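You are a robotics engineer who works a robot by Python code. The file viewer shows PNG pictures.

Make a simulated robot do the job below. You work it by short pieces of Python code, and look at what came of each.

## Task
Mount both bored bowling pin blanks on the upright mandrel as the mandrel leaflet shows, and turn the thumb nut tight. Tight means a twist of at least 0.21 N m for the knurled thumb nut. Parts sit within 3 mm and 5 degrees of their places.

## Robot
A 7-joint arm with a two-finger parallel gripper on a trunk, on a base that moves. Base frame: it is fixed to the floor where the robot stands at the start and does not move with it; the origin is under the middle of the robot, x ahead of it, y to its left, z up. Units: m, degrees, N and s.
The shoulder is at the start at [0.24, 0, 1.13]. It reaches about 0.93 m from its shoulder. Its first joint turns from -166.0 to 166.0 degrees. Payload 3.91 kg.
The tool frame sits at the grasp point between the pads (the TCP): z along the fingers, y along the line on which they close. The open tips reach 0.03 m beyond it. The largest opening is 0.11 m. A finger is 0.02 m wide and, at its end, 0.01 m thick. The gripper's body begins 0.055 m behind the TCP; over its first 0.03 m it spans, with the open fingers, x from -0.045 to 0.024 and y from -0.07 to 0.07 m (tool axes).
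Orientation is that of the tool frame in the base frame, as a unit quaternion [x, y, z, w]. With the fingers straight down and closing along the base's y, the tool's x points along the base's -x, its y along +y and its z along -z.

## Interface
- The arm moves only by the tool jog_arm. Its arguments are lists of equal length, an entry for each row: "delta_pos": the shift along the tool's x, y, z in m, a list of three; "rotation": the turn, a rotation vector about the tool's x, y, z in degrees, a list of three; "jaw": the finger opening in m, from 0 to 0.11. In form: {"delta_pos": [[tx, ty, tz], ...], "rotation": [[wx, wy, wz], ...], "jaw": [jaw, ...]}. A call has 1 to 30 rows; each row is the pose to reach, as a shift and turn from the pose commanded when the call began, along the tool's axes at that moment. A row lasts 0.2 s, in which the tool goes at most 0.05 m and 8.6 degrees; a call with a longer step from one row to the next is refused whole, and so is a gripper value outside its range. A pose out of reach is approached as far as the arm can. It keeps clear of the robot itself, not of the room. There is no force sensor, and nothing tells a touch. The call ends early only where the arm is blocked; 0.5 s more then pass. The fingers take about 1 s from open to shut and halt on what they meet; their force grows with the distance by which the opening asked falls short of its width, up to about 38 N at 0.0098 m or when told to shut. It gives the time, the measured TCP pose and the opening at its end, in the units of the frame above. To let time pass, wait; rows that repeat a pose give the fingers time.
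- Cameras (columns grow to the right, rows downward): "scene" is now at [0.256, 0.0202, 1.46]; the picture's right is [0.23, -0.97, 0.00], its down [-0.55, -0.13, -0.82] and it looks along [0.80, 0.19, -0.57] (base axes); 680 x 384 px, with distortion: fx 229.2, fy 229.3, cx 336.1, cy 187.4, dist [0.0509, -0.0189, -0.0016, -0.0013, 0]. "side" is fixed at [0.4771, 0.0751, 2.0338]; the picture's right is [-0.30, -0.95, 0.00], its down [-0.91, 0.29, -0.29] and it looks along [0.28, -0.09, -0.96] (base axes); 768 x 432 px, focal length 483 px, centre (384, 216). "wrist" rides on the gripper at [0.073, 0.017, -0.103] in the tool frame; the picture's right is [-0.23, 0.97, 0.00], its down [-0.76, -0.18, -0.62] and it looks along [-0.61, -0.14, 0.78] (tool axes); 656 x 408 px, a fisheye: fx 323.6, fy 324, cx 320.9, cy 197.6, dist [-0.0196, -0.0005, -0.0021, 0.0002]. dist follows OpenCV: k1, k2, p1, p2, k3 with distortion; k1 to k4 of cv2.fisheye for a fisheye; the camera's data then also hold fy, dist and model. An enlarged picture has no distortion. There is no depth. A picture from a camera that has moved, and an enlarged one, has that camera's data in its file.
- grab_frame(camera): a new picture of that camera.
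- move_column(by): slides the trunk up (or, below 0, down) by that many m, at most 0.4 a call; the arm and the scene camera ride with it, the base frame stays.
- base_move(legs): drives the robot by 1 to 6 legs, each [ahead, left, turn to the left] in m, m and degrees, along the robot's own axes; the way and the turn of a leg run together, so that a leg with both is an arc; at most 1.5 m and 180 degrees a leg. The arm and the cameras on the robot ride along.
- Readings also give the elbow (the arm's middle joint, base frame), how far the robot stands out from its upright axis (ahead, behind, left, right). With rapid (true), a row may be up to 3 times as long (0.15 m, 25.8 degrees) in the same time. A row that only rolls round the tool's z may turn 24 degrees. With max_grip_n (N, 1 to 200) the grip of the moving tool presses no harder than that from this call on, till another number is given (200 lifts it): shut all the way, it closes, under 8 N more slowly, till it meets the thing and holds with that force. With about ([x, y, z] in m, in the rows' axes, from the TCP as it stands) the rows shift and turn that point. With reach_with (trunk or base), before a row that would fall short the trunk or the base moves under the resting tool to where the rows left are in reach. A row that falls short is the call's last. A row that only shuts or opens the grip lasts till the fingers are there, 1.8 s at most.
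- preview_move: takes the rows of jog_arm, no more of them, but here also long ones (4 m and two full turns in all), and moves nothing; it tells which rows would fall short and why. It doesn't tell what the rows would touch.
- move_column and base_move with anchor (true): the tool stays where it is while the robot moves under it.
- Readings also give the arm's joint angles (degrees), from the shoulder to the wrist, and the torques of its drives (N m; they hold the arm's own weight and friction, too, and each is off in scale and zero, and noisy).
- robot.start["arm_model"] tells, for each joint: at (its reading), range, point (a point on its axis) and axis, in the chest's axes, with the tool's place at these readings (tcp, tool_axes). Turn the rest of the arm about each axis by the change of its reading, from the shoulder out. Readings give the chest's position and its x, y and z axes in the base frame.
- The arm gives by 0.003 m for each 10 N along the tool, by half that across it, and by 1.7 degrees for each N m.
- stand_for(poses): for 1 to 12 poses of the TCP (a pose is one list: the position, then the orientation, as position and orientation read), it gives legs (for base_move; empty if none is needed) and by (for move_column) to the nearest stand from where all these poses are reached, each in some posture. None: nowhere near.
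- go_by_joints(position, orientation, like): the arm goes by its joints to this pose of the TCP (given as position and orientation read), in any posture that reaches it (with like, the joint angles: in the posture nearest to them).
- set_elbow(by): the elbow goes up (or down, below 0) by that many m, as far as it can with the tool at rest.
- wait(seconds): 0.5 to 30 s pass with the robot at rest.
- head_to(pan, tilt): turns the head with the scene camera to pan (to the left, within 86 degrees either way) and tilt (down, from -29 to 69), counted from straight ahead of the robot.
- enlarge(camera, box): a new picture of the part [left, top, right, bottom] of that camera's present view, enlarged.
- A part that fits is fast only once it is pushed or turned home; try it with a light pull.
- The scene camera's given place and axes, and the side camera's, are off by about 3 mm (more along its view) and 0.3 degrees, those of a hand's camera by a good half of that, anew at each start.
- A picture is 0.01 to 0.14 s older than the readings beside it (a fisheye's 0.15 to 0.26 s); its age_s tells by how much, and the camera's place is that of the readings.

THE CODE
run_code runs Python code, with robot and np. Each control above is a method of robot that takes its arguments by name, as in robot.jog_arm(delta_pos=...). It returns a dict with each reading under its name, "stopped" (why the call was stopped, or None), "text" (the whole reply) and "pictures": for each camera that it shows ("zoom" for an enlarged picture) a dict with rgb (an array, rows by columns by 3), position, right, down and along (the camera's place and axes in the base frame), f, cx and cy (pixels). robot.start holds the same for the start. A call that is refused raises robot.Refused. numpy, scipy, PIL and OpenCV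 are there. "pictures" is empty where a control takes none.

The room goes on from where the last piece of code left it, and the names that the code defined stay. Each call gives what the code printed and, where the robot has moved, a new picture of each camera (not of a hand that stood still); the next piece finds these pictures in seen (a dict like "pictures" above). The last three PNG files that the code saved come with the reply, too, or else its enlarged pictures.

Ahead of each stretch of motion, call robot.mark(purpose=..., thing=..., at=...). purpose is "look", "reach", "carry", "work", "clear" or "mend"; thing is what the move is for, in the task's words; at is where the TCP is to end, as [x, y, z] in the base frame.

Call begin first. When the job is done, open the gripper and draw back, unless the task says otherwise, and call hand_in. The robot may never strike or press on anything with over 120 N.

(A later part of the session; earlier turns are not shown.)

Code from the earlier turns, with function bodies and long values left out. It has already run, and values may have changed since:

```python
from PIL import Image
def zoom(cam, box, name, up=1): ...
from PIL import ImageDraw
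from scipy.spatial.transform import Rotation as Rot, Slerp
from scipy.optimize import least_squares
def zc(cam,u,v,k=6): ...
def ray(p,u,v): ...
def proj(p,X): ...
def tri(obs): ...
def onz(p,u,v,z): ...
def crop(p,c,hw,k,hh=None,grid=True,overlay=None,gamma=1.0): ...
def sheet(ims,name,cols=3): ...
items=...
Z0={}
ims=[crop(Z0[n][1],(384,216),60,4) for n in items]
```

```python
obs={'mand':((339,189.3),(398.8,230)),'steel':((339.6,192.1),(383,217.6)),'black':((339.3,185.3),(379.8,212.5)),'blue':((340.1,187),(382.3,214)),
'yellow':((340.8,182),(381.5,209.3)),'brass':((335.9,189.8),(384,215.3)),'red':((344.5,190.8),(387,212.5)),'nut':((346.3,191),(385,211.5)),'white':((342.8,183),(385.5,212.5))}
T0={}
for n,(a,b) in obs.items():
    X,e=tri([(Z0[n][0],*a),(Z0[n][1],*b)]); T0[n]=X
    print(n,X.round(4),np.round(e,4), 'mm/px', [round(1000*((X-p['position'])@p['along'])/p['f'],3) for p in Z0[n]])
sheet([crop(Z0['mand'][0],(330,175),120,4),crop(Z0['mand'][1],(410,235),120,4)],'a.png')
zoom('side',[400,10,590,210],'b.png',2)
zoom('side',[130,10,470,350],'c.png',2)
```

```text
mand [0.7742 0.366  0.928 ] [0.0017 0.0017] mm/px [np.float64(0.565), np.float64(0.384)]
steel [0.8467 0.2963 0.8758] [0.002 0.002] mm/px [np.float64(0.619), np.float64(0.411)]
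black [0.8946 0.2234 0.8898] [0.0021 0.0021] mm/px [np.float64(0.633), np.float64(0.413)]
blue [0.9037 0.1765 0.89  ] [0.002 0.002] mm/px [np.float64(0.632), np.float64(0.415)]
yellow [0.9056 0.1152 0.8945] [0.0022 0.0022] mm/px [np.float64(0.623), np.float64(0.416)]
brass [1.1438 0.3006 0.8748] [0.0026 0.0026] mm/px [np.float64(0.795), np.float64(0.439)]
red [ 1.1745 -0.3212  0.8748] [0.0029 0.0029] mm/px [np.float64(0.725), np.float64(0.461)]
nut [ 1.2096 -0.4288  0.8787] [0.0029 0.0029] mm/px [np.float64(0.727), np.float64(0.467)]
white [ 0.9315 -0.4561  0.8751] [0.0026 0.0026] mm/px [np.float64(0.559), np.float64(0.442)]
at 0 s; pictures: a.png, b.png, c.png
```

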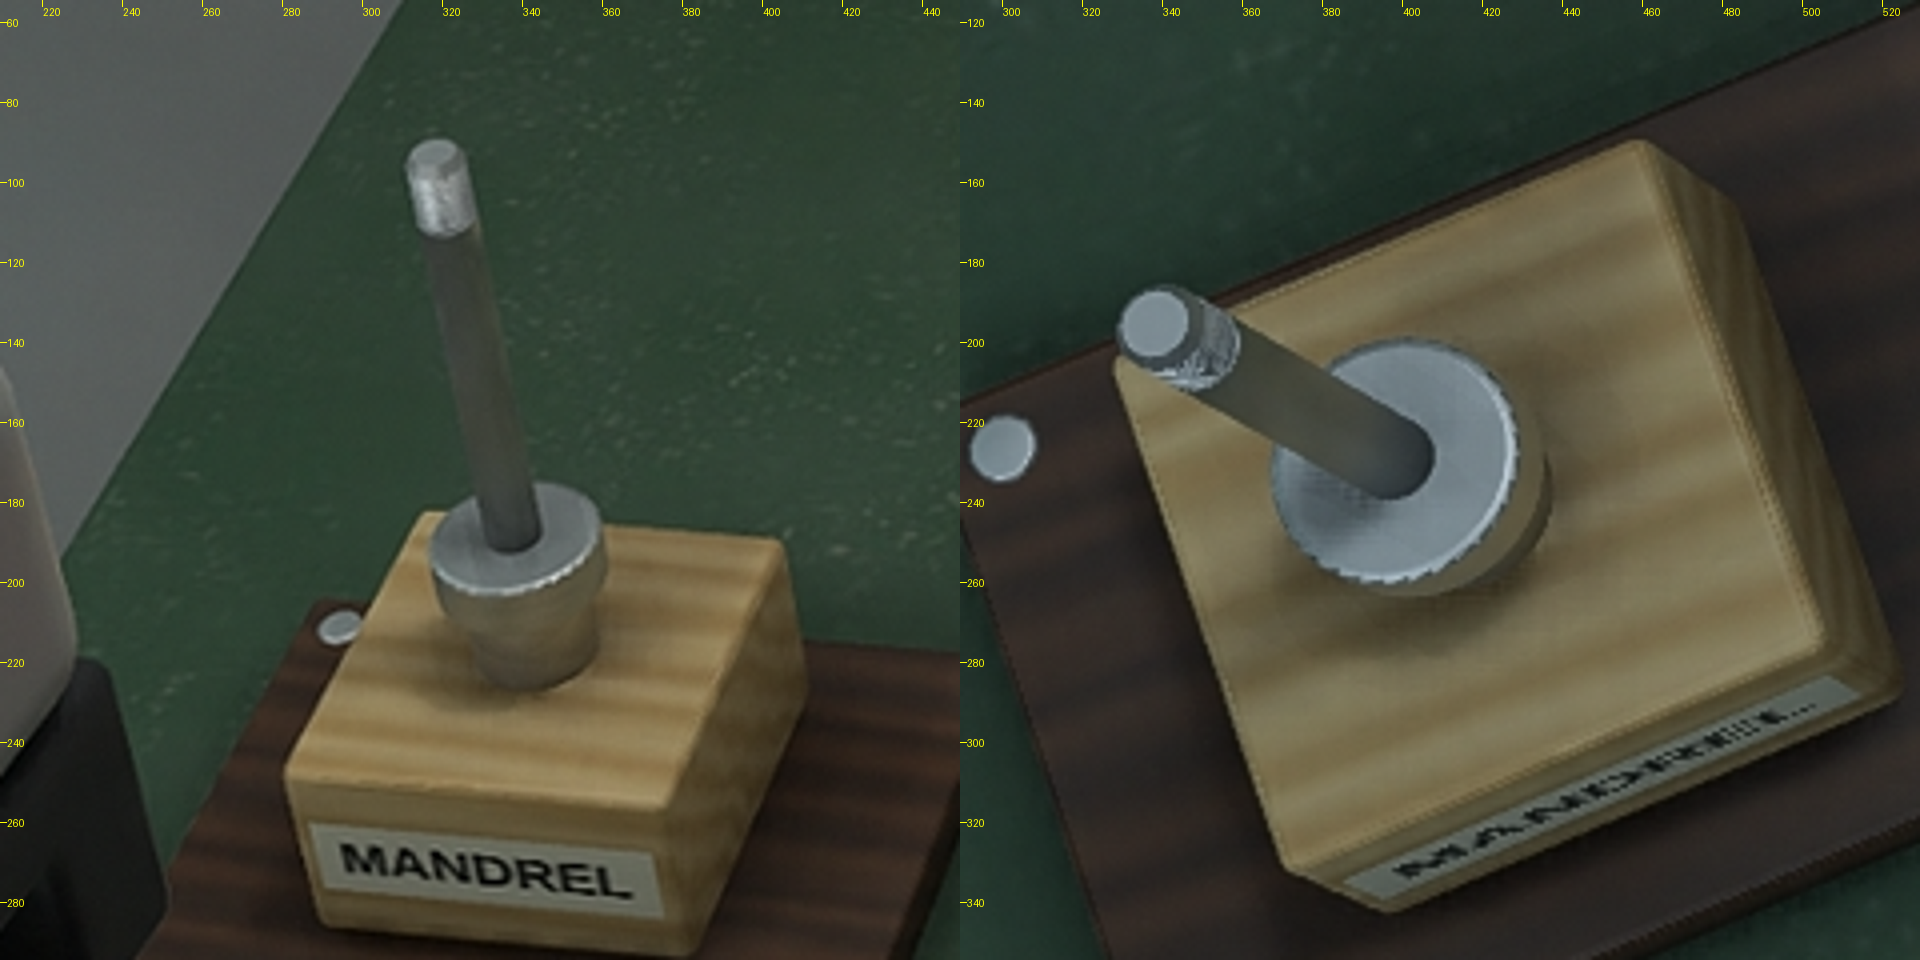

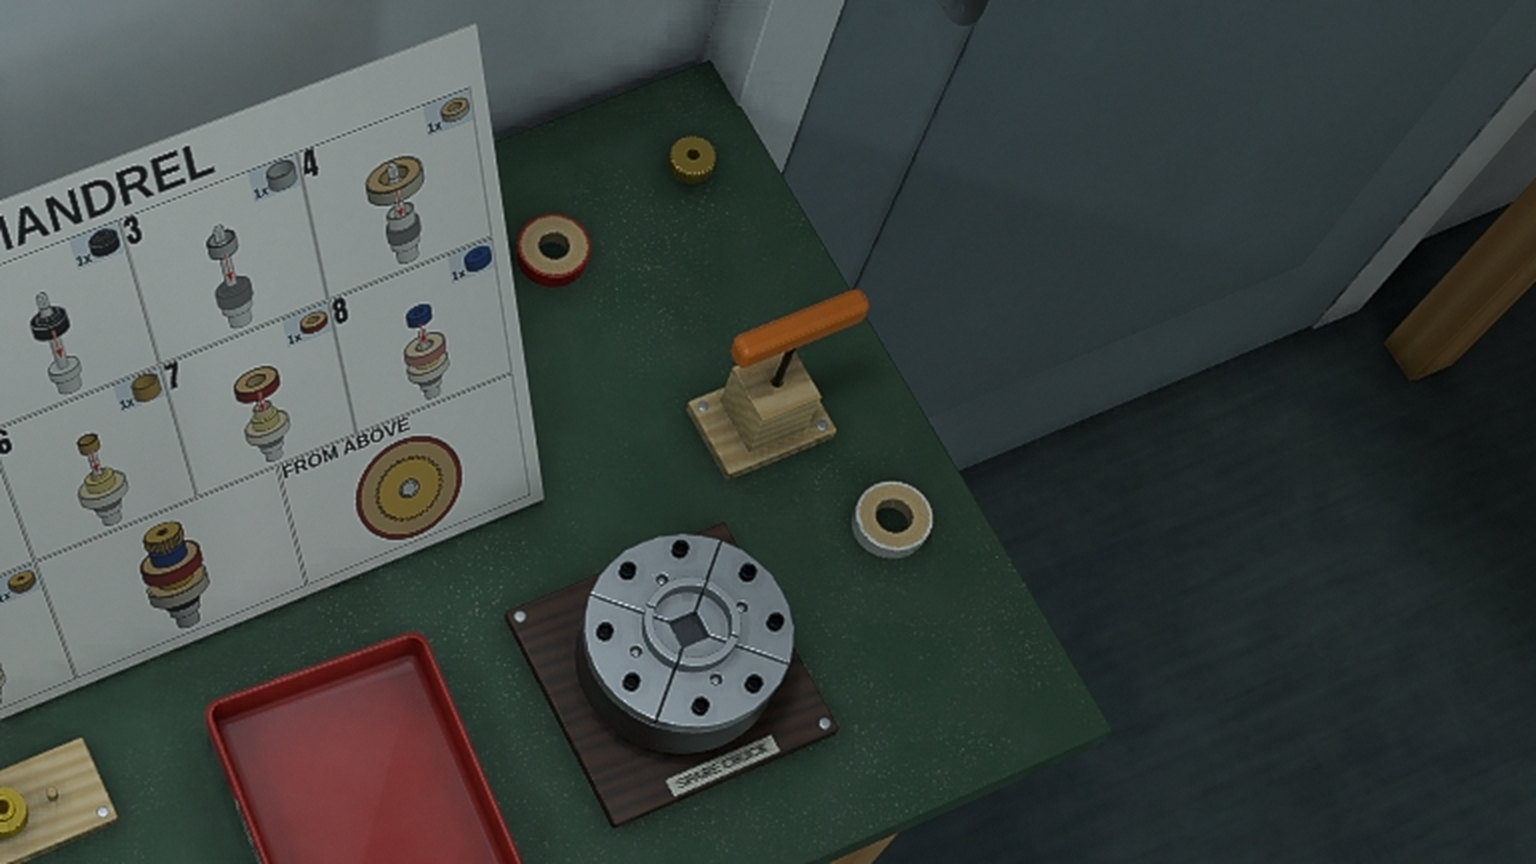

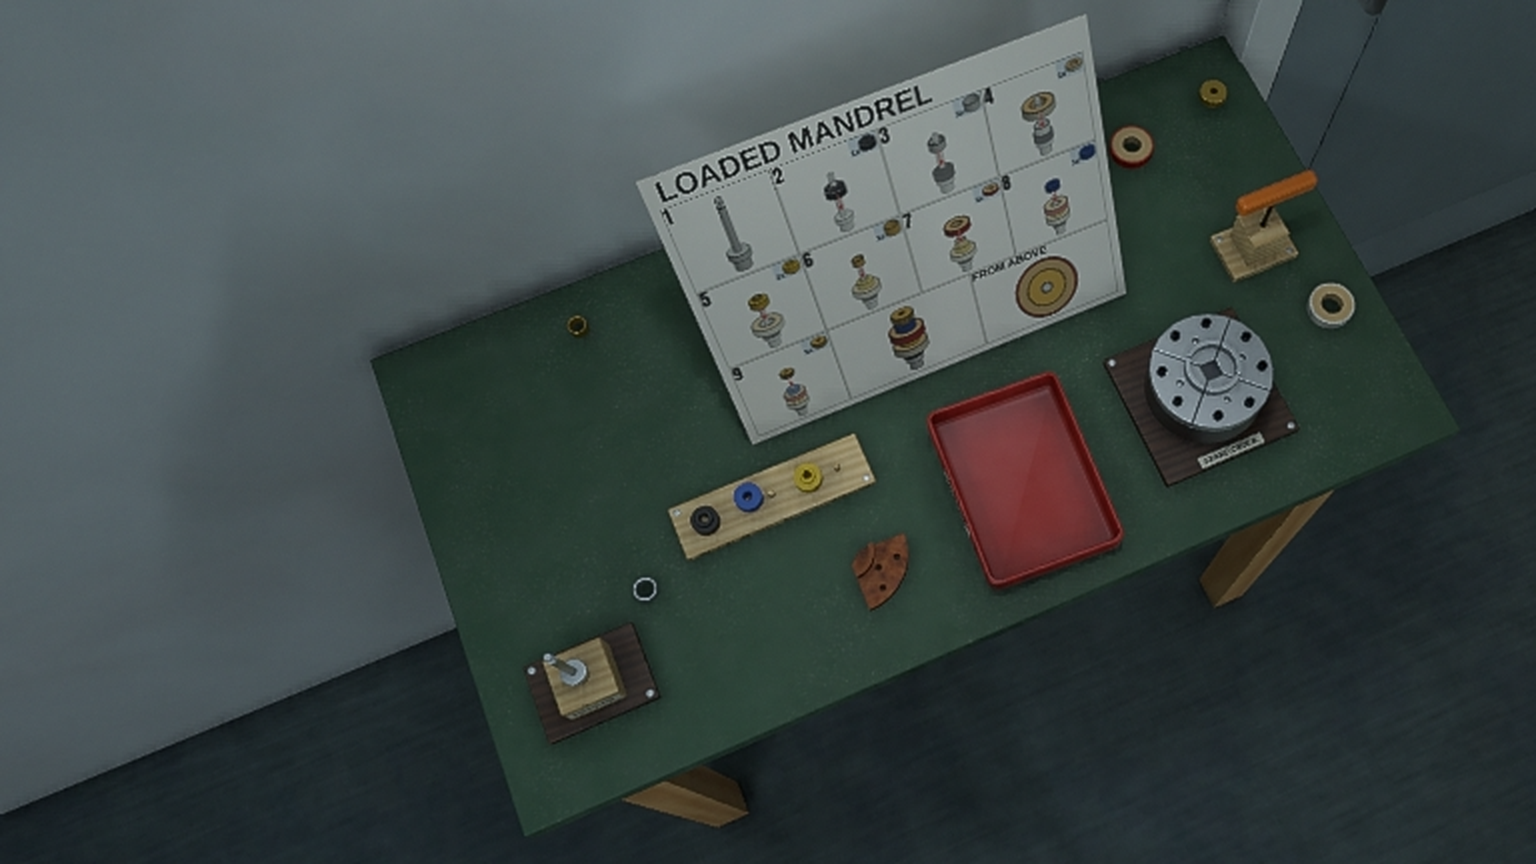

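```python
X,e=tri([(Z0['mand'][0],319.0,93.8),(Z0['mand'][1],338.8,195.8)]);T0['tip']=X;print('tip',X,e)
pS=robot.enlarge(camera='scene',box=[240,110,600,313])['pictures']['zoom']
pT=robot.grab_frame(camera='side')['pictures']['side']
Image.fromarray(pS['rgb']).resize((1360,770),Image.LANCZOS).save('a.png')
pg=zoom('scene',[140,200,290,300],'b.png',2)
w=robot.grab_frame(camera='wrist')['pictures']['wrist']
print({k:v for k,v in w.items() if k!='rgb'})
pw=zoom('wrist',[130,60,570,330],'c.png',2)
print({k:v for k,v in pw.items() if k!='rgb'},pw['rgb'].shape)
```

```text
tip [0.77461437 0.36617633 0.99640312] [0.0016962072778875575, 0.001696207277887634]
{'position': array([0.3627, 0.253 , 1.2603]), 'right': array([ 2.259e-01,  9.742e-01, -3.000e-04]), 'down': array([ 0.7616, -0.1763,  0.6237]), 'along': array([ 0.6075, -0.141 , -0.7817]), 'f': 323.6, 'cx': 320.9, 'cy': 197.6, 'fy': 324.0, 'dist': array([-0.0196, -0.0005, -0.0021,  0.0002]), 'model': 'fisheye', 'age_s': 0.229}
{'position': array([0.3627, 0.253 , 1.2603]), 'right': array([ 2.259e-01,  9.742e-01, -3.000e-04]), 'down': array([ 0.7616, -0.1763,  0.6237]), 'along': array([ 0.6075, -0.141 , -0.7817]), 'f': 359.6, 'cx': 263.7, 'cy': 332.8, 'age_s': 0.229} (656, 656, 3)
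at 0 s; pictures: a.png, b.png, c.png
```

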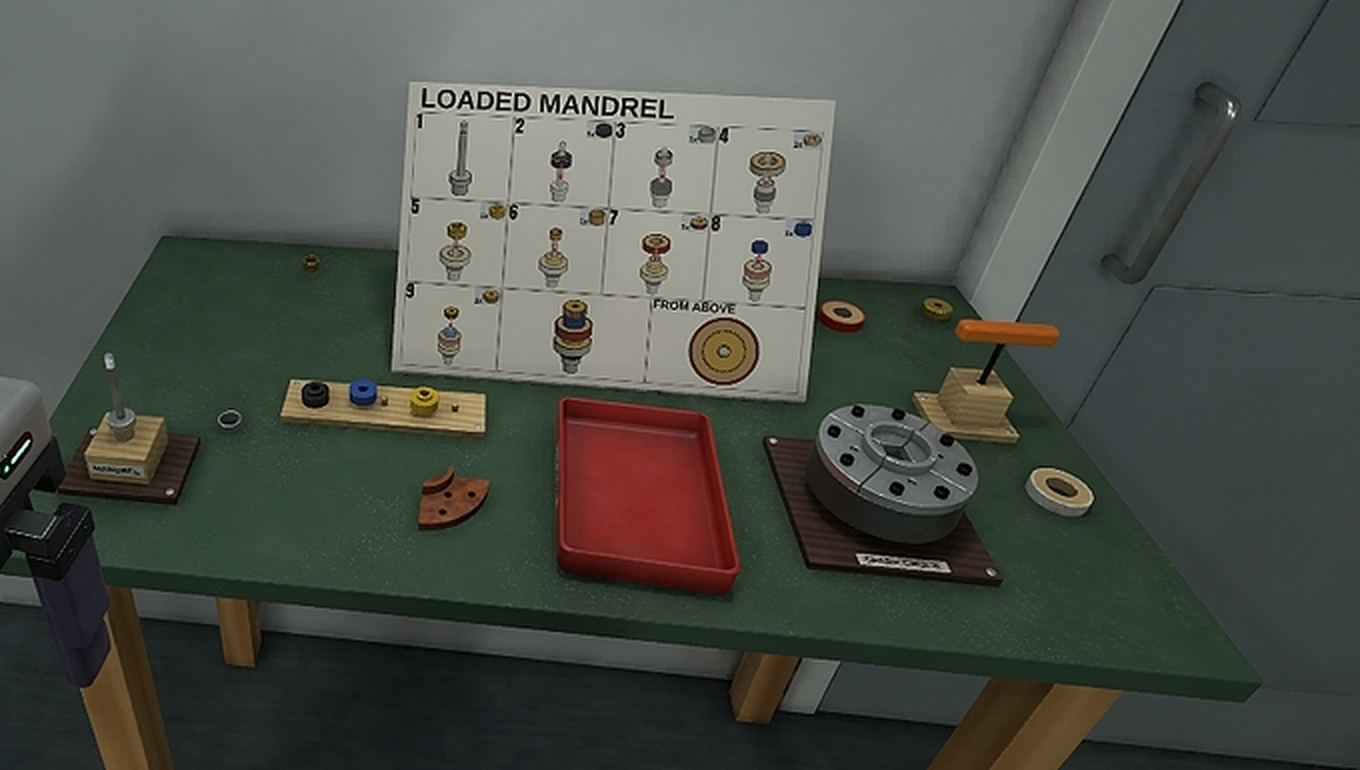

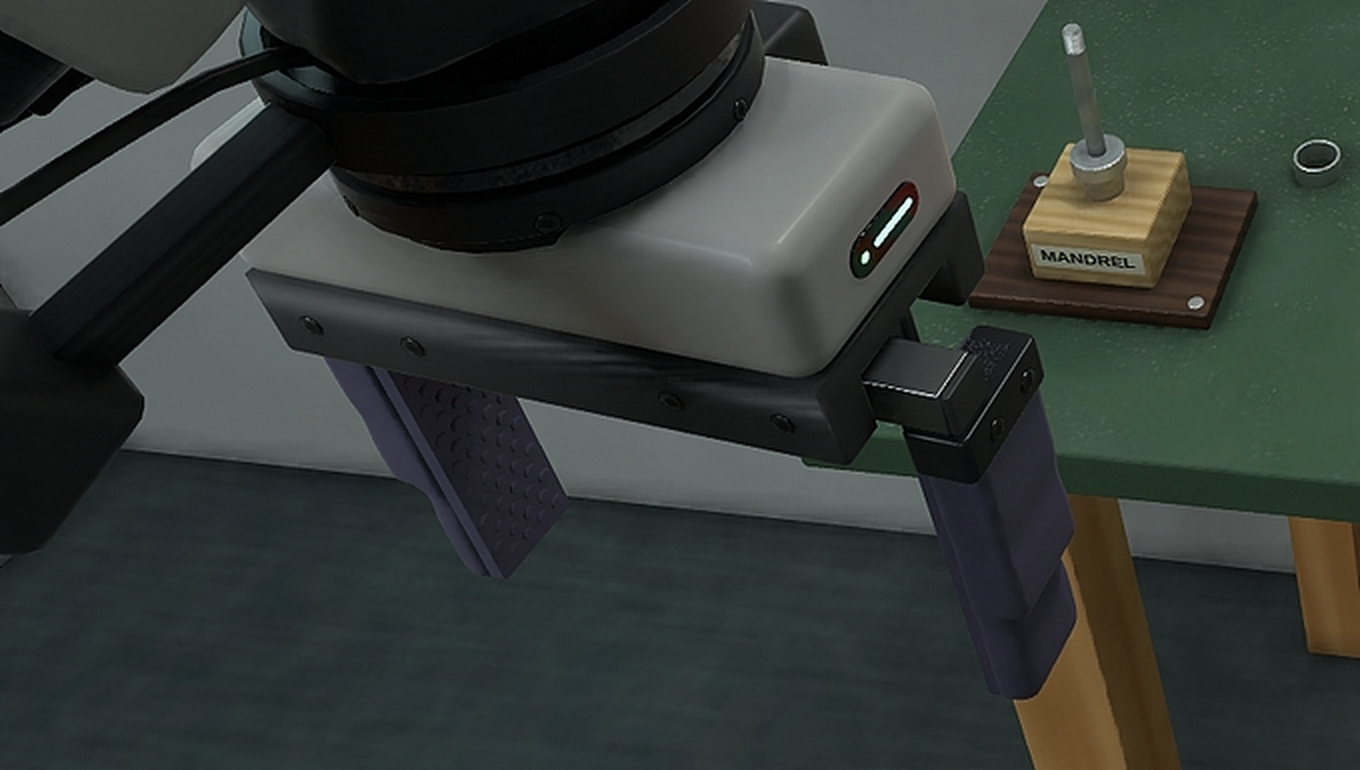

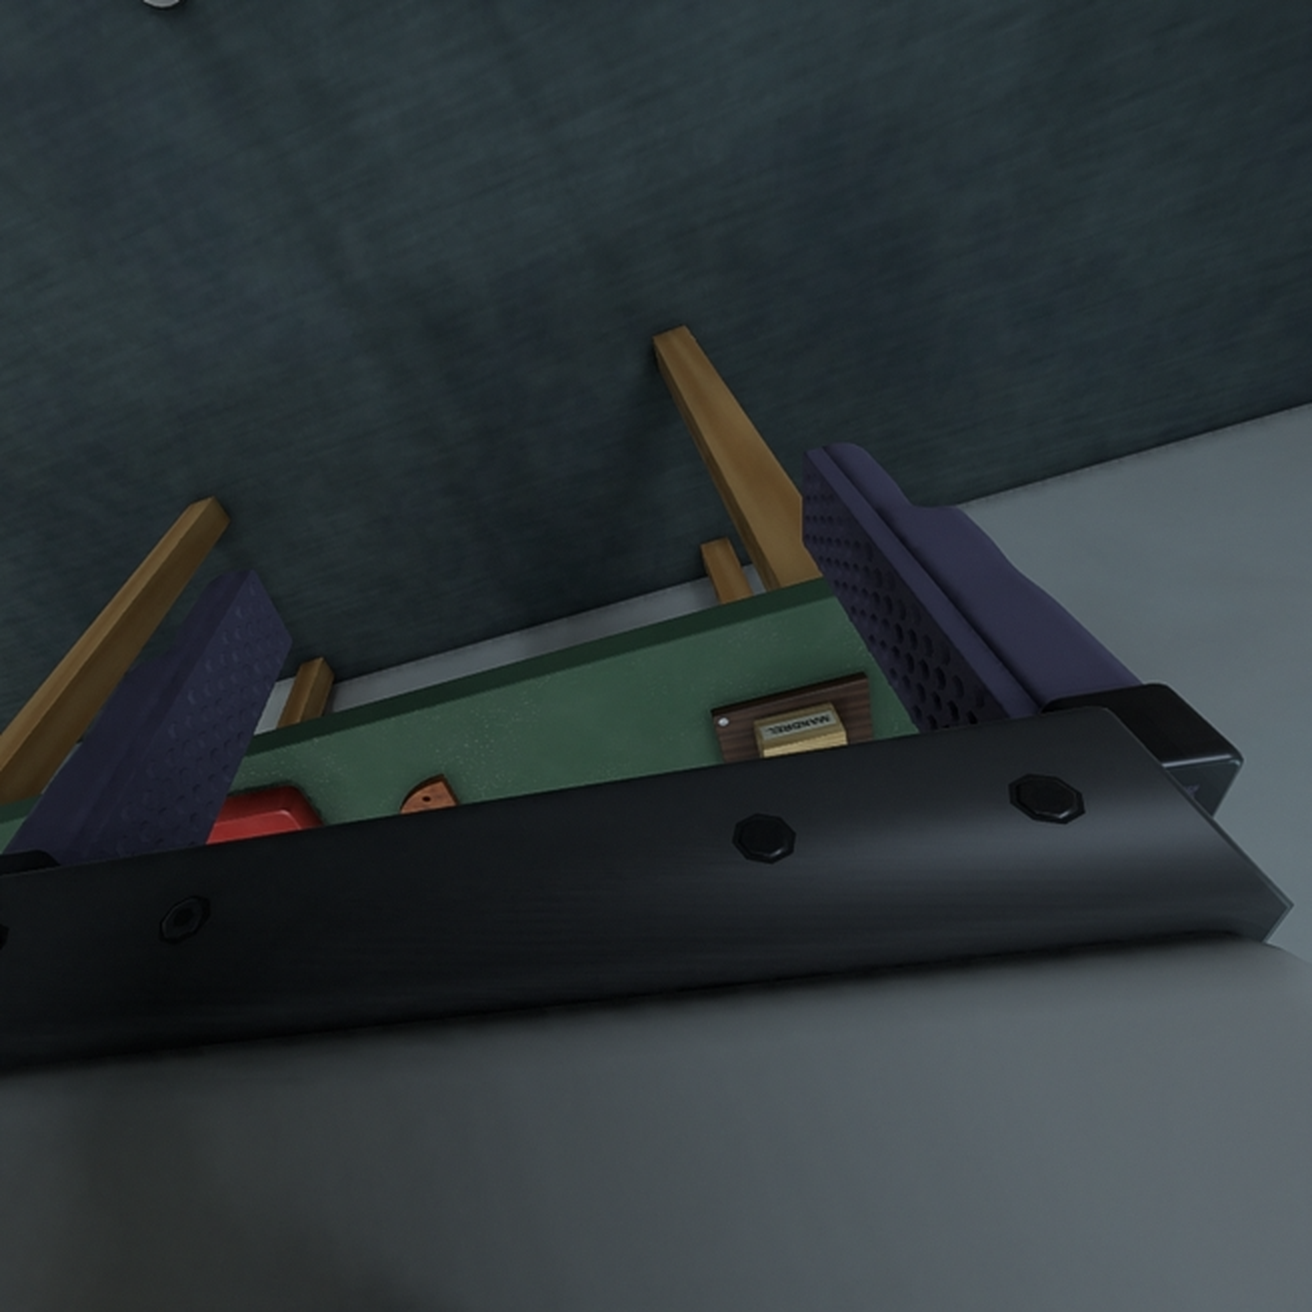

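```python
for n,a,b in [('TL',(410,83),(251.5,81.5)),('TR',(835,101),(428.5,16)),('BL',(391,371),(296.5,183.5)),('BR',(806,400),(442.5,126)),('key',(1008,330),(502,85)),('chuck',(898,440),(477,155)),('tabFR',(1261,682),(573.5,180)),('tabBL',(163,237),(147,151.5)),('tabBR',(953,286),(481.5,24.5))]:
    X,e=tri([(pS,a[0]/2,a[1]/2),(pT,*b)]); print(n,X.round(3),np.round(e,3))
print('tabFL',onz(pT,207.5,338.5,0.863))
print('leg L',onz(pT,288,334,0),'leg R',onz(pT,481,248,0))
print('door handle',tri([(pS,1170/2,190/2),(pT,540,0)]))
def Rdown(yaw):
    # yaw=0: tool x = -X (camera toward the robot)
    return Rot.from_euler('z',yaw,degrees=True)*Rot.from_quat([0,1,0,0])
poses=[]
for n in ['black','steel','white','yellow','brass','red','blue','nut']:
    p=T0[n].copy();p[2]=0.893
    poses.append(list(p)+list(Rdown(0).as_quat()))
poses.append([0.774,0.366,0.95]+list(Rdown(0).as_quat()))
poses.append([0.774,0.366,1.05]+list(Rdown(0).as_quat()))
r=robot.stand_for(poses=[[float(x) for x in p] for p in poses]); print(r['text'])
```

```text
TL [1.114 0.175 1.126] [0.003 0.003]
TR [ 1.158 -0.241  1.128] [0.004 0.004]
BL [0.969 0.16  0.863] [0.004 0.004]
BR [ 1.007 -0.255  0.873] [0.001 0.001]
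key [ 1.023 -0.405  0.975] [0.002 0.002]
chuck [ 0.873 -0.285  0.95 ] [0.003 0.003]
tabFR [ 0.762 -0.527  0.866] [0.002 0.002]
tabBL [1.177 0.514 0.86 ] [0.003 0.003]
tabBR [ 1.284 -0.471  0.862] [0.004 0.004]
tabFL [0.65583619 0.45381244 0.863     ]
leg L [0.70568106 0.41510869 0.        ] leg R [ 0.80475471 -0.46750256  0.        ]
door handle (array([ 1.16622107, -0.54809201,  1.06367869]), [0.006558649567800334, 0.006558649567800267])
legs: [[0.45, -0.075, 0.0]]
by: 0.0
at 0 s; pictures: scene, wrist, side
```

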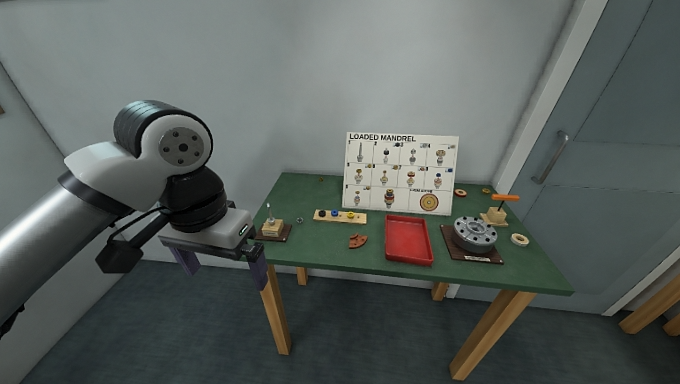

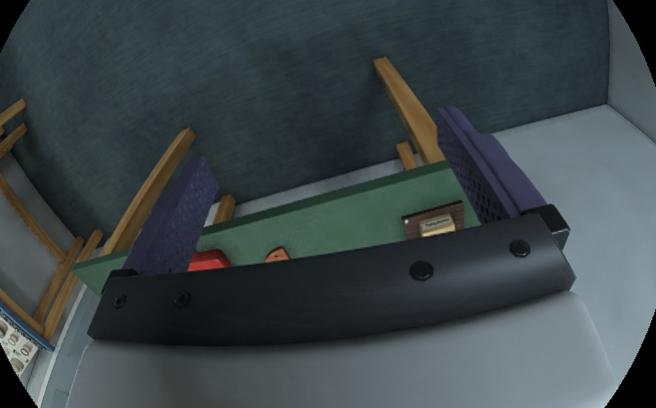

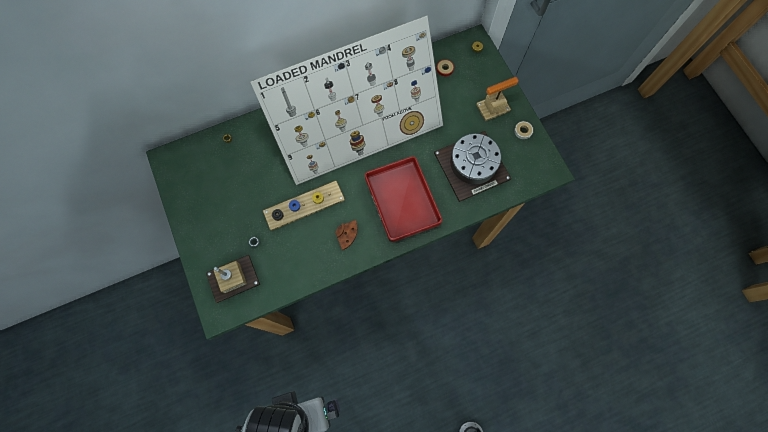

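```python
TO=np.array([1.284,-0.471,0]); ang=np.radians(6.1); TU=np.array([np.cos(ang),np.sin(ang),0]); TV=np.array([-np.sin(ang),np.cos(ang),0])
def tuv(X): X=np.array(X)-TO; return np.array([X@TU,X@TV,X[2]])
for q in [(0,330),(178,258),(519,118),(625,86)]:
    print(q,tuv(onz(pT,*q,0)).round(3))
for n in T0: print(n,tuv(T0[n]).round(3))
pa=zoom('scene',[40,80,290,300],'a.png',2)
pb=zoom('side',[220,360,350,432],'b.png',1)
pc=zoom('side',[440,0,570,72],'c.png',2)
am=robot.start['arm_model']
def fk(q,full=False):
    R=np.eye(3);t=np.zeros(3);pts=[];axs=[]
    for i in range(7):
        p=np.array(am['point'][i]);a=np.array(am['axis'][i]);a=a/np.linalg.norm(a)
        pts.append(R@p+t);axs.append(R@a)
        Ri=Rot.from_rotvec(a*np.radians(q[i]-am['at'][i])).as_matrix()
        t=t+R@(p-Ri@p);R=R@Ri
    P=R@np.array(am['tcp'])+t; Rt=R@np.array(am['tool_axes']).T
    return (P,Rt,np.array(pts),np.array(axs)) if full else (P,Rt)
ch=np.array(robot.start['chest position'])
P,Rt,pts,axs=fk(am['at'],True)
print(proj(pa,pts[4:]+ch)*2, [ (x+ch-pa['position'])@pa['along'] for x in pts[4:]], pa['f']*2)
```

```text
(0, 330) [0.009 2.02  0.   ]
(178, 258) [0.006 1.264 0.   ]
(519, 118) [ 0.01  -0.393  0.   ]
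(625, 86) [-0.043 -0.94   0.   ]
mand [-0.418  0.886  0.928]
steel [-0.353  0.809  0.876]
black [-0.313  0.732  0.89 ]
blue [-0.309  0.684  0.89 ]
yellow [-0.314  0.623  0.895]
brass [-0.057  0.782  0.875]
red [-0.093  0.161  0.875]
nut [-0.07   0.05   0.879]
white [-0.349  0.052  0.875]
tip [-0.418  0.887  0.996]
[[-357.29385279 1124.18182629]
 [ 688.40452193  222.24150487]
 [ 770.81779181  412.68747784]] [np.float64(0.15234752), np.float64(0.23848939999999996), np.float64(0.2780534)] 812.4
at 0 s; pictures: a.png, b.png, c.png
```

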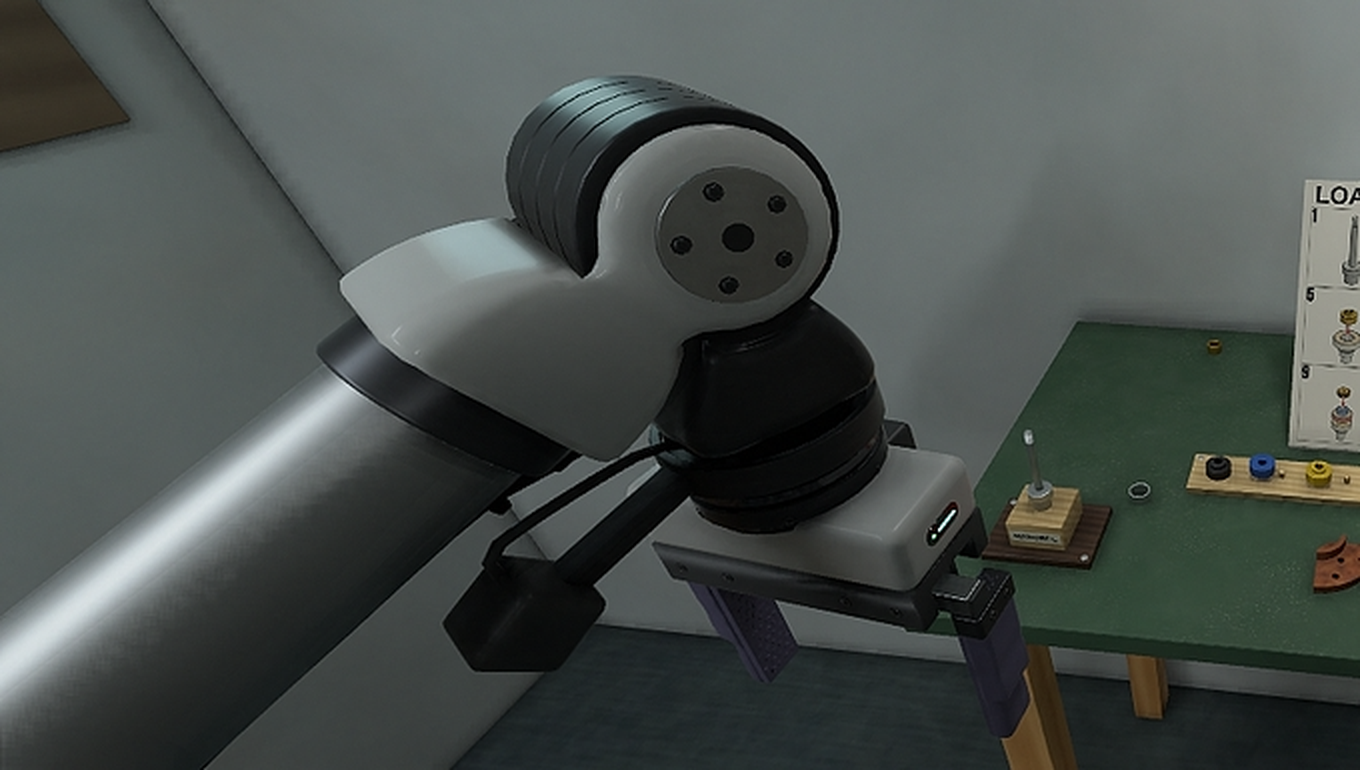

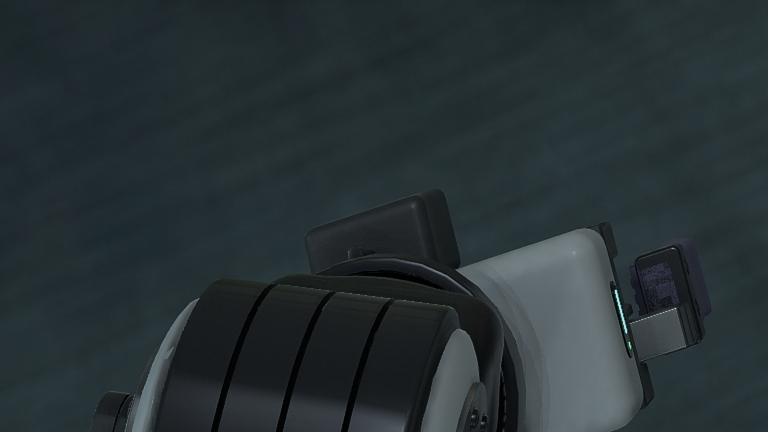

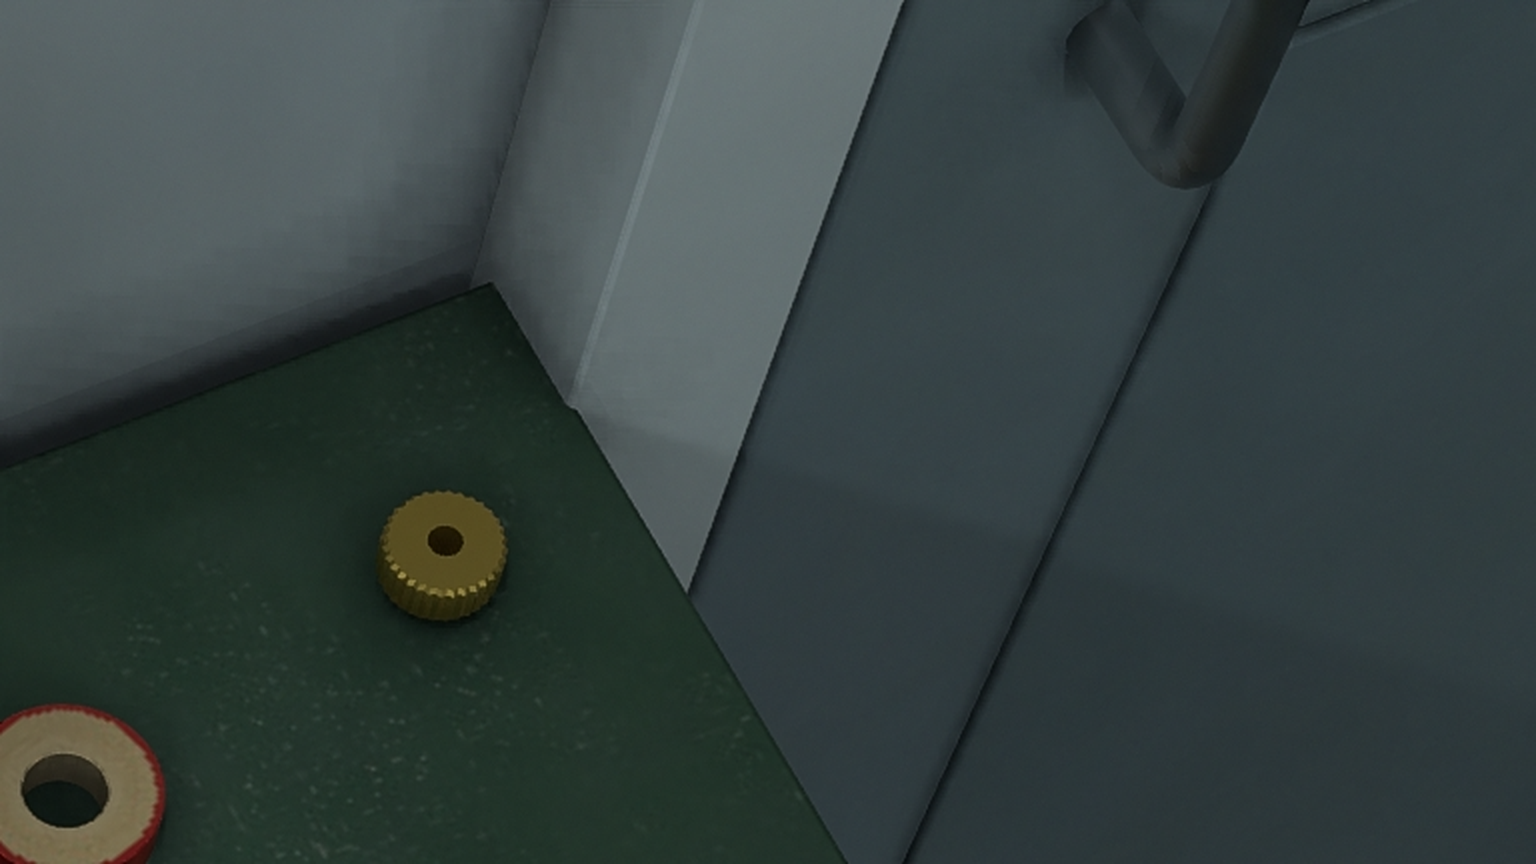

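```python
def zw(u,v,h=34):
    return robot.enlarge(camera='wrist', box=[u-h,v-h,u+h,v+h])['pictures']['zoom']
fa=zw(205,180,40); fb=zw(452,135,40)
for p in (fa,fb): print({k:v for k,v in p.items() if k!='rgb'},p['rgb'].shape)
sheet([crop(fa,(328,328),328,1,gamma=0.6),crop(fb,(328,328),328,1,gamma=0.6)],'a.png')
r=robot.enlarge(camera='wrist', box=[100,100,200,200]); print(r['text']); print(r.keys())
```

```text
{'position': array([0.3627, 0.253 , 1.2603]), 'right': array([ 2.259e-01,  9.742e-01, -3.000e-04]), 'down': array([ 0.7616, -0.1763,  0.6237]), 'along': array([ 0.6075, -0.141 , -0.7817]), 'f': 2238.3, 'cx': 1191.8, 'cy': 463.3, 'age_s': 0.229} (656, 656, 3)
{'position': array([0.3627, 0.253 , 1.2603]), 'right': array([ 2.259e-01,  9.742e-01, -3.000e-04]), 'down': array([ 0.7616, -0.1763,  0.6237]), 'along': array([ 0.6075, -0.141 , -0.7817]), 'f': 2025.3, 'cx': -587.4, 'cy': 773.0, 'age_s': 0.229} (656, 656, 3)
4.33 times; it has an f, cx and cy of its own
dict_keys(['stopped', 'text', '4.33 times; it has an f, cx and cy of its own', 'pictures'])
at 0 s; pictures: a.png
```

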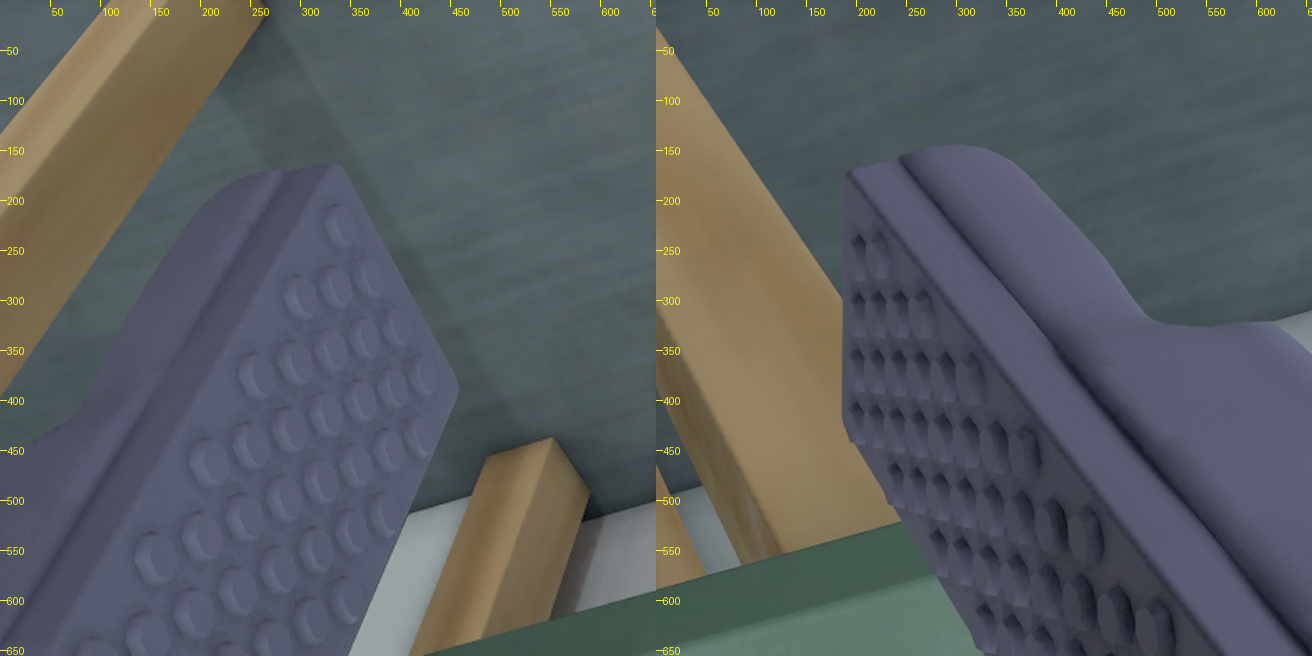

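```python
P0=np.array(robot.start['position']);R0=Rot.from_quat(robot.start['orientation']).as_matrix()
Cn=R0.T@(fa['position']-P0); An=R0.T@np.c_[fa['right'],fa['down'],fa['along']]
print(Cn,An.round(4))
def tray(p,u,v,A): 
    d=A@np.array([(u-p['cx'])/p['f'],(v-p['cy'])/p['f'],1]); return d
cor=[(fa,339,161,1,-1),(fa,460,388,-1,-1),(fb,189,169,1,1),(fb,186,425,-1,1)]
for C in (Cn,np.array([0.073,0.017,-0.103])):
    for p,u,v,sx,sy in cor:
        d=tray(p,u,v,An); X=C+d*(sy*0.055-C[1])/d[1]; print(X.round(4))
def res(x):
    C=x[:3];A=Rot.from_rotvec(x[3:6]).as_matrix()@An;out=[]
    for p,u,v,sx,sy in cor:
        X=A.T@(np.array([sx*x[6],sy*x[7],0.03])-C)
        out+=[(p['cx']+p['f']*X[0]/X[2]-u)/2,(p['cy']+p['f']*X[1]/X[2]-v)/2]
    return np.r_[out,x[3:6]/np.radians(0.2),(x[7]-0.055)/0.0003]
s=least_squares(res,np.r_[Cn,0,0,0,0.01,0.055]);print(s.x.round(5),s.fun.round(2))
```

```text
[ 0.0708  0.0163 -0.1042] [[-2.259e-01 -7.616e-01 -6.075e-01]
 [ 9.742e-01 -1.763e-01 -1.410e-01]
 [ 3.000e-04 -6.237e-01  7.817e-01]]
[ 0.0097 -0.055   0.0222]
[-0.0091 -0.055   0.022 ]
[0.0074 0.055  0.0272]
[-0.0126  0.055   0.0275]
[ 0.0113 -0.055   0.0246]
[-0.0076 -0.055   0.0244]
[0.0107 0.055  0.026 ]
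[-0.0089  0.055   0.0263]
[ 0.07144  0.01726 -0.09812 -0.00045  0.0003   0.00015  0.00961  0.055  ] [-0.58 -0.18  0.59  0.02 -0.27  0.43  0.34 -0.3  -0.13  0.09  0.04  0.  ]
at 0 s; pictures: none, as the robot has not moved
```

```python
CAM=np.array([0.07144,0.01726,-0.1031]); ACAM=Rot.from_rotvec(s.x[3:6]).as_matrix()@An; TIP=0.025
state={'r':robot.start}; LOG=[]
def upd(r):
    state['r']=r; LOG.append({k:v for k,v in r.items() if k not in('pictures','text')}); return r
def pose():
    r=state['r']; return np.array(r['position']),Rot.from_quat(r['orientation'])
def yawof(R):
    x=R.apply([1,0,0]); return np.degrees(np.arctan2(-x[1],-x[0]))
def show(r=None):
    r=r or state['r']; R=Rot.from_quat(r['orientation']); z=R.apply([0,0,1])
    print('t',r['clock'],'pos',r['position'],'yaw %.2f'%yawof(R),'lean',np.degrees(z[:2]).round(2),'gap',r['finger_gap'],'stop',r['stopped'])
    print('  q',r['joint angles'],'tau',r['joint torques'],'elbow',r['elbow'],'base',r['robot x, y, heading'],'chest',r['chest position'])
robot.mark(purpose='reach',thing='black bushing',at=[0.8946,0.2234,0.905])
r=upd(robot.base_move(legs=[[0.29,0.05,0.0]])); print(r['text'])
```

```text
clock: 2.3
position: [0.7222, 0.2868, 1.1584]
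orientation: [-0.001, 1.0, 0.0, 0.0]
finger_gap: 0.1098
joint angles: [-112.3, 96.5, 51.4, 127.2, 59.1, 115.2, 155.8]
joint torques: [0.49, 12.12, -6.31, -2.85, 0.04, 0.06, -0.08]
elbow: [0.4174, 0.3914, 1.1934]
trunk travel left (down, up): [-0.645, 0.037]
robot x, y, heading: [0.2872, 0.0493, 0.2]
stands out: [0.483, 0.34, 0.412, 0.34]
chest position: [0.4274, 0.0514, 1.1316]
chest axes: [[1.0, 0.0012, -0.0003], [-0.0012, 1.0, -0.0001], [0.0003, 0.0001, 1.0]]
head pan, tilt: [13.2, 34.4]
at 2 s; pictures: scene, wrist, side
```

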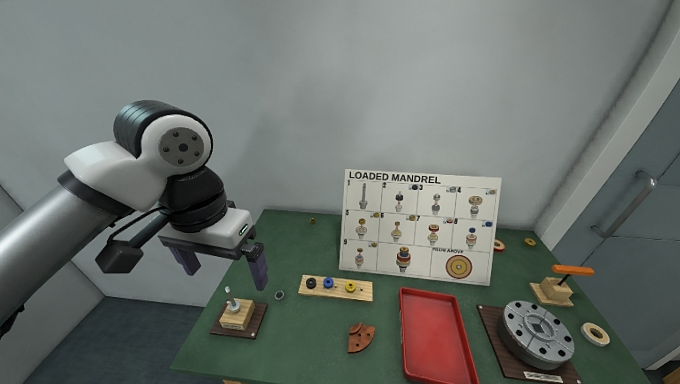

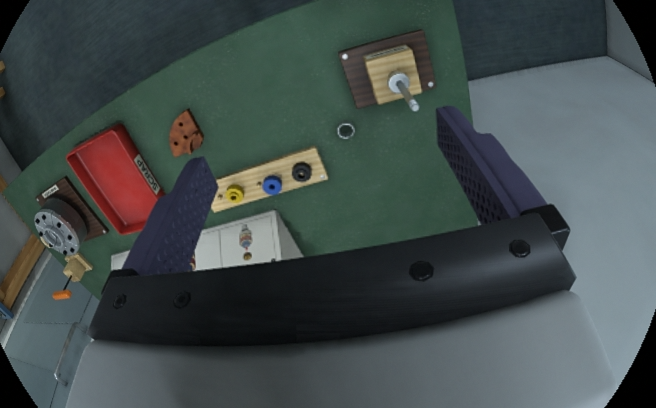

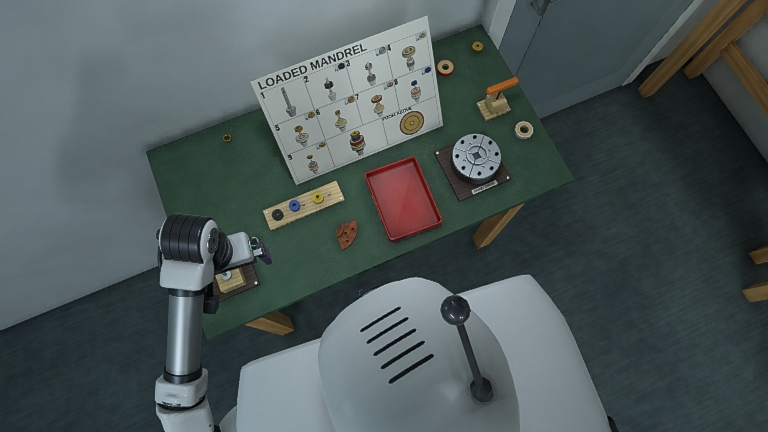

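```python
w=seen['wrist']; P,R=pose()
print(R.inv().apply(w['position']-P), R.inv().as_matrix()@np.c_[w['right'],w['down'],w['along']])
print({k:v for k,v in seen['scene'].items() if k!='rgb'})
for L in [robot.start,state['r']]:
    Pf,Rf=fk(L['joint angles']); Cx=np.array(L['chest axes']).T
    print('fk',(np.array(L['chest position'])+Cx@Pf).round(4),L['position'])
W1={'mand':zw(404,92,40),'steel':zw(345,131,40),'black':zw(301,172,40),'blue':zw(272,185,40),'yellow':zw(235,194,40)}
S1={'mand':zc('scene',232,302),'steel':zc('scene',279.5,295),'black':zc('scene',311,284),'blue':zc('scene',328,283),'yellow':zc('scene',350,287)}
sheet([crop(W1['mand'],(328,328),160,3),crop(S1['mand'],(340,192),120,4)],'a.png')
sheet([crop(W1[n],(328,328),80,4,gamma=0.7) for n in ['steel','black','blue','yellow']],'b.png',2)
sheet([crop(S1[n],(340,192),60,5,gamma=0.7) for n in ['steel','black','blue','yellow']],'c.png',2)
```

```text
[ 0.07246766  0.01624497 -0.1006    ] [[-0.22624855 -0.76145008 -0.60741618]
 [ 0.97404945 -0.17572325 -0.14251512]
 [ 0.0018     -0.6239      0.7815    ]]
{'position': array([0.5444, 0.0713, 1.4599]), 'right': array([ 0.2304, -0.9731,  0.    ]), 'down': array([-0.5503, -0.1303, -0.8247]), 'along': array([ 0.8026,  0.19  , -0.5655]), 'f': 229.2, 'cx': 336.1, 'cy': 187.4, 'fy': 229.3, 'dist': array([ 0.0509, -0.0189, -0.0016, -0.0013,  0.    ]), 'model': 'radial', 'age_s': 0.041}
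fk [0.4329 0.2364 1.1573] [0.4335, 0.2367, 1.1561]
fk [0.7202 0.288  1.1586] [0.7222, 0.2868, 1.1584]
at 2 s; pictures: a.png, b.png, c.png
```

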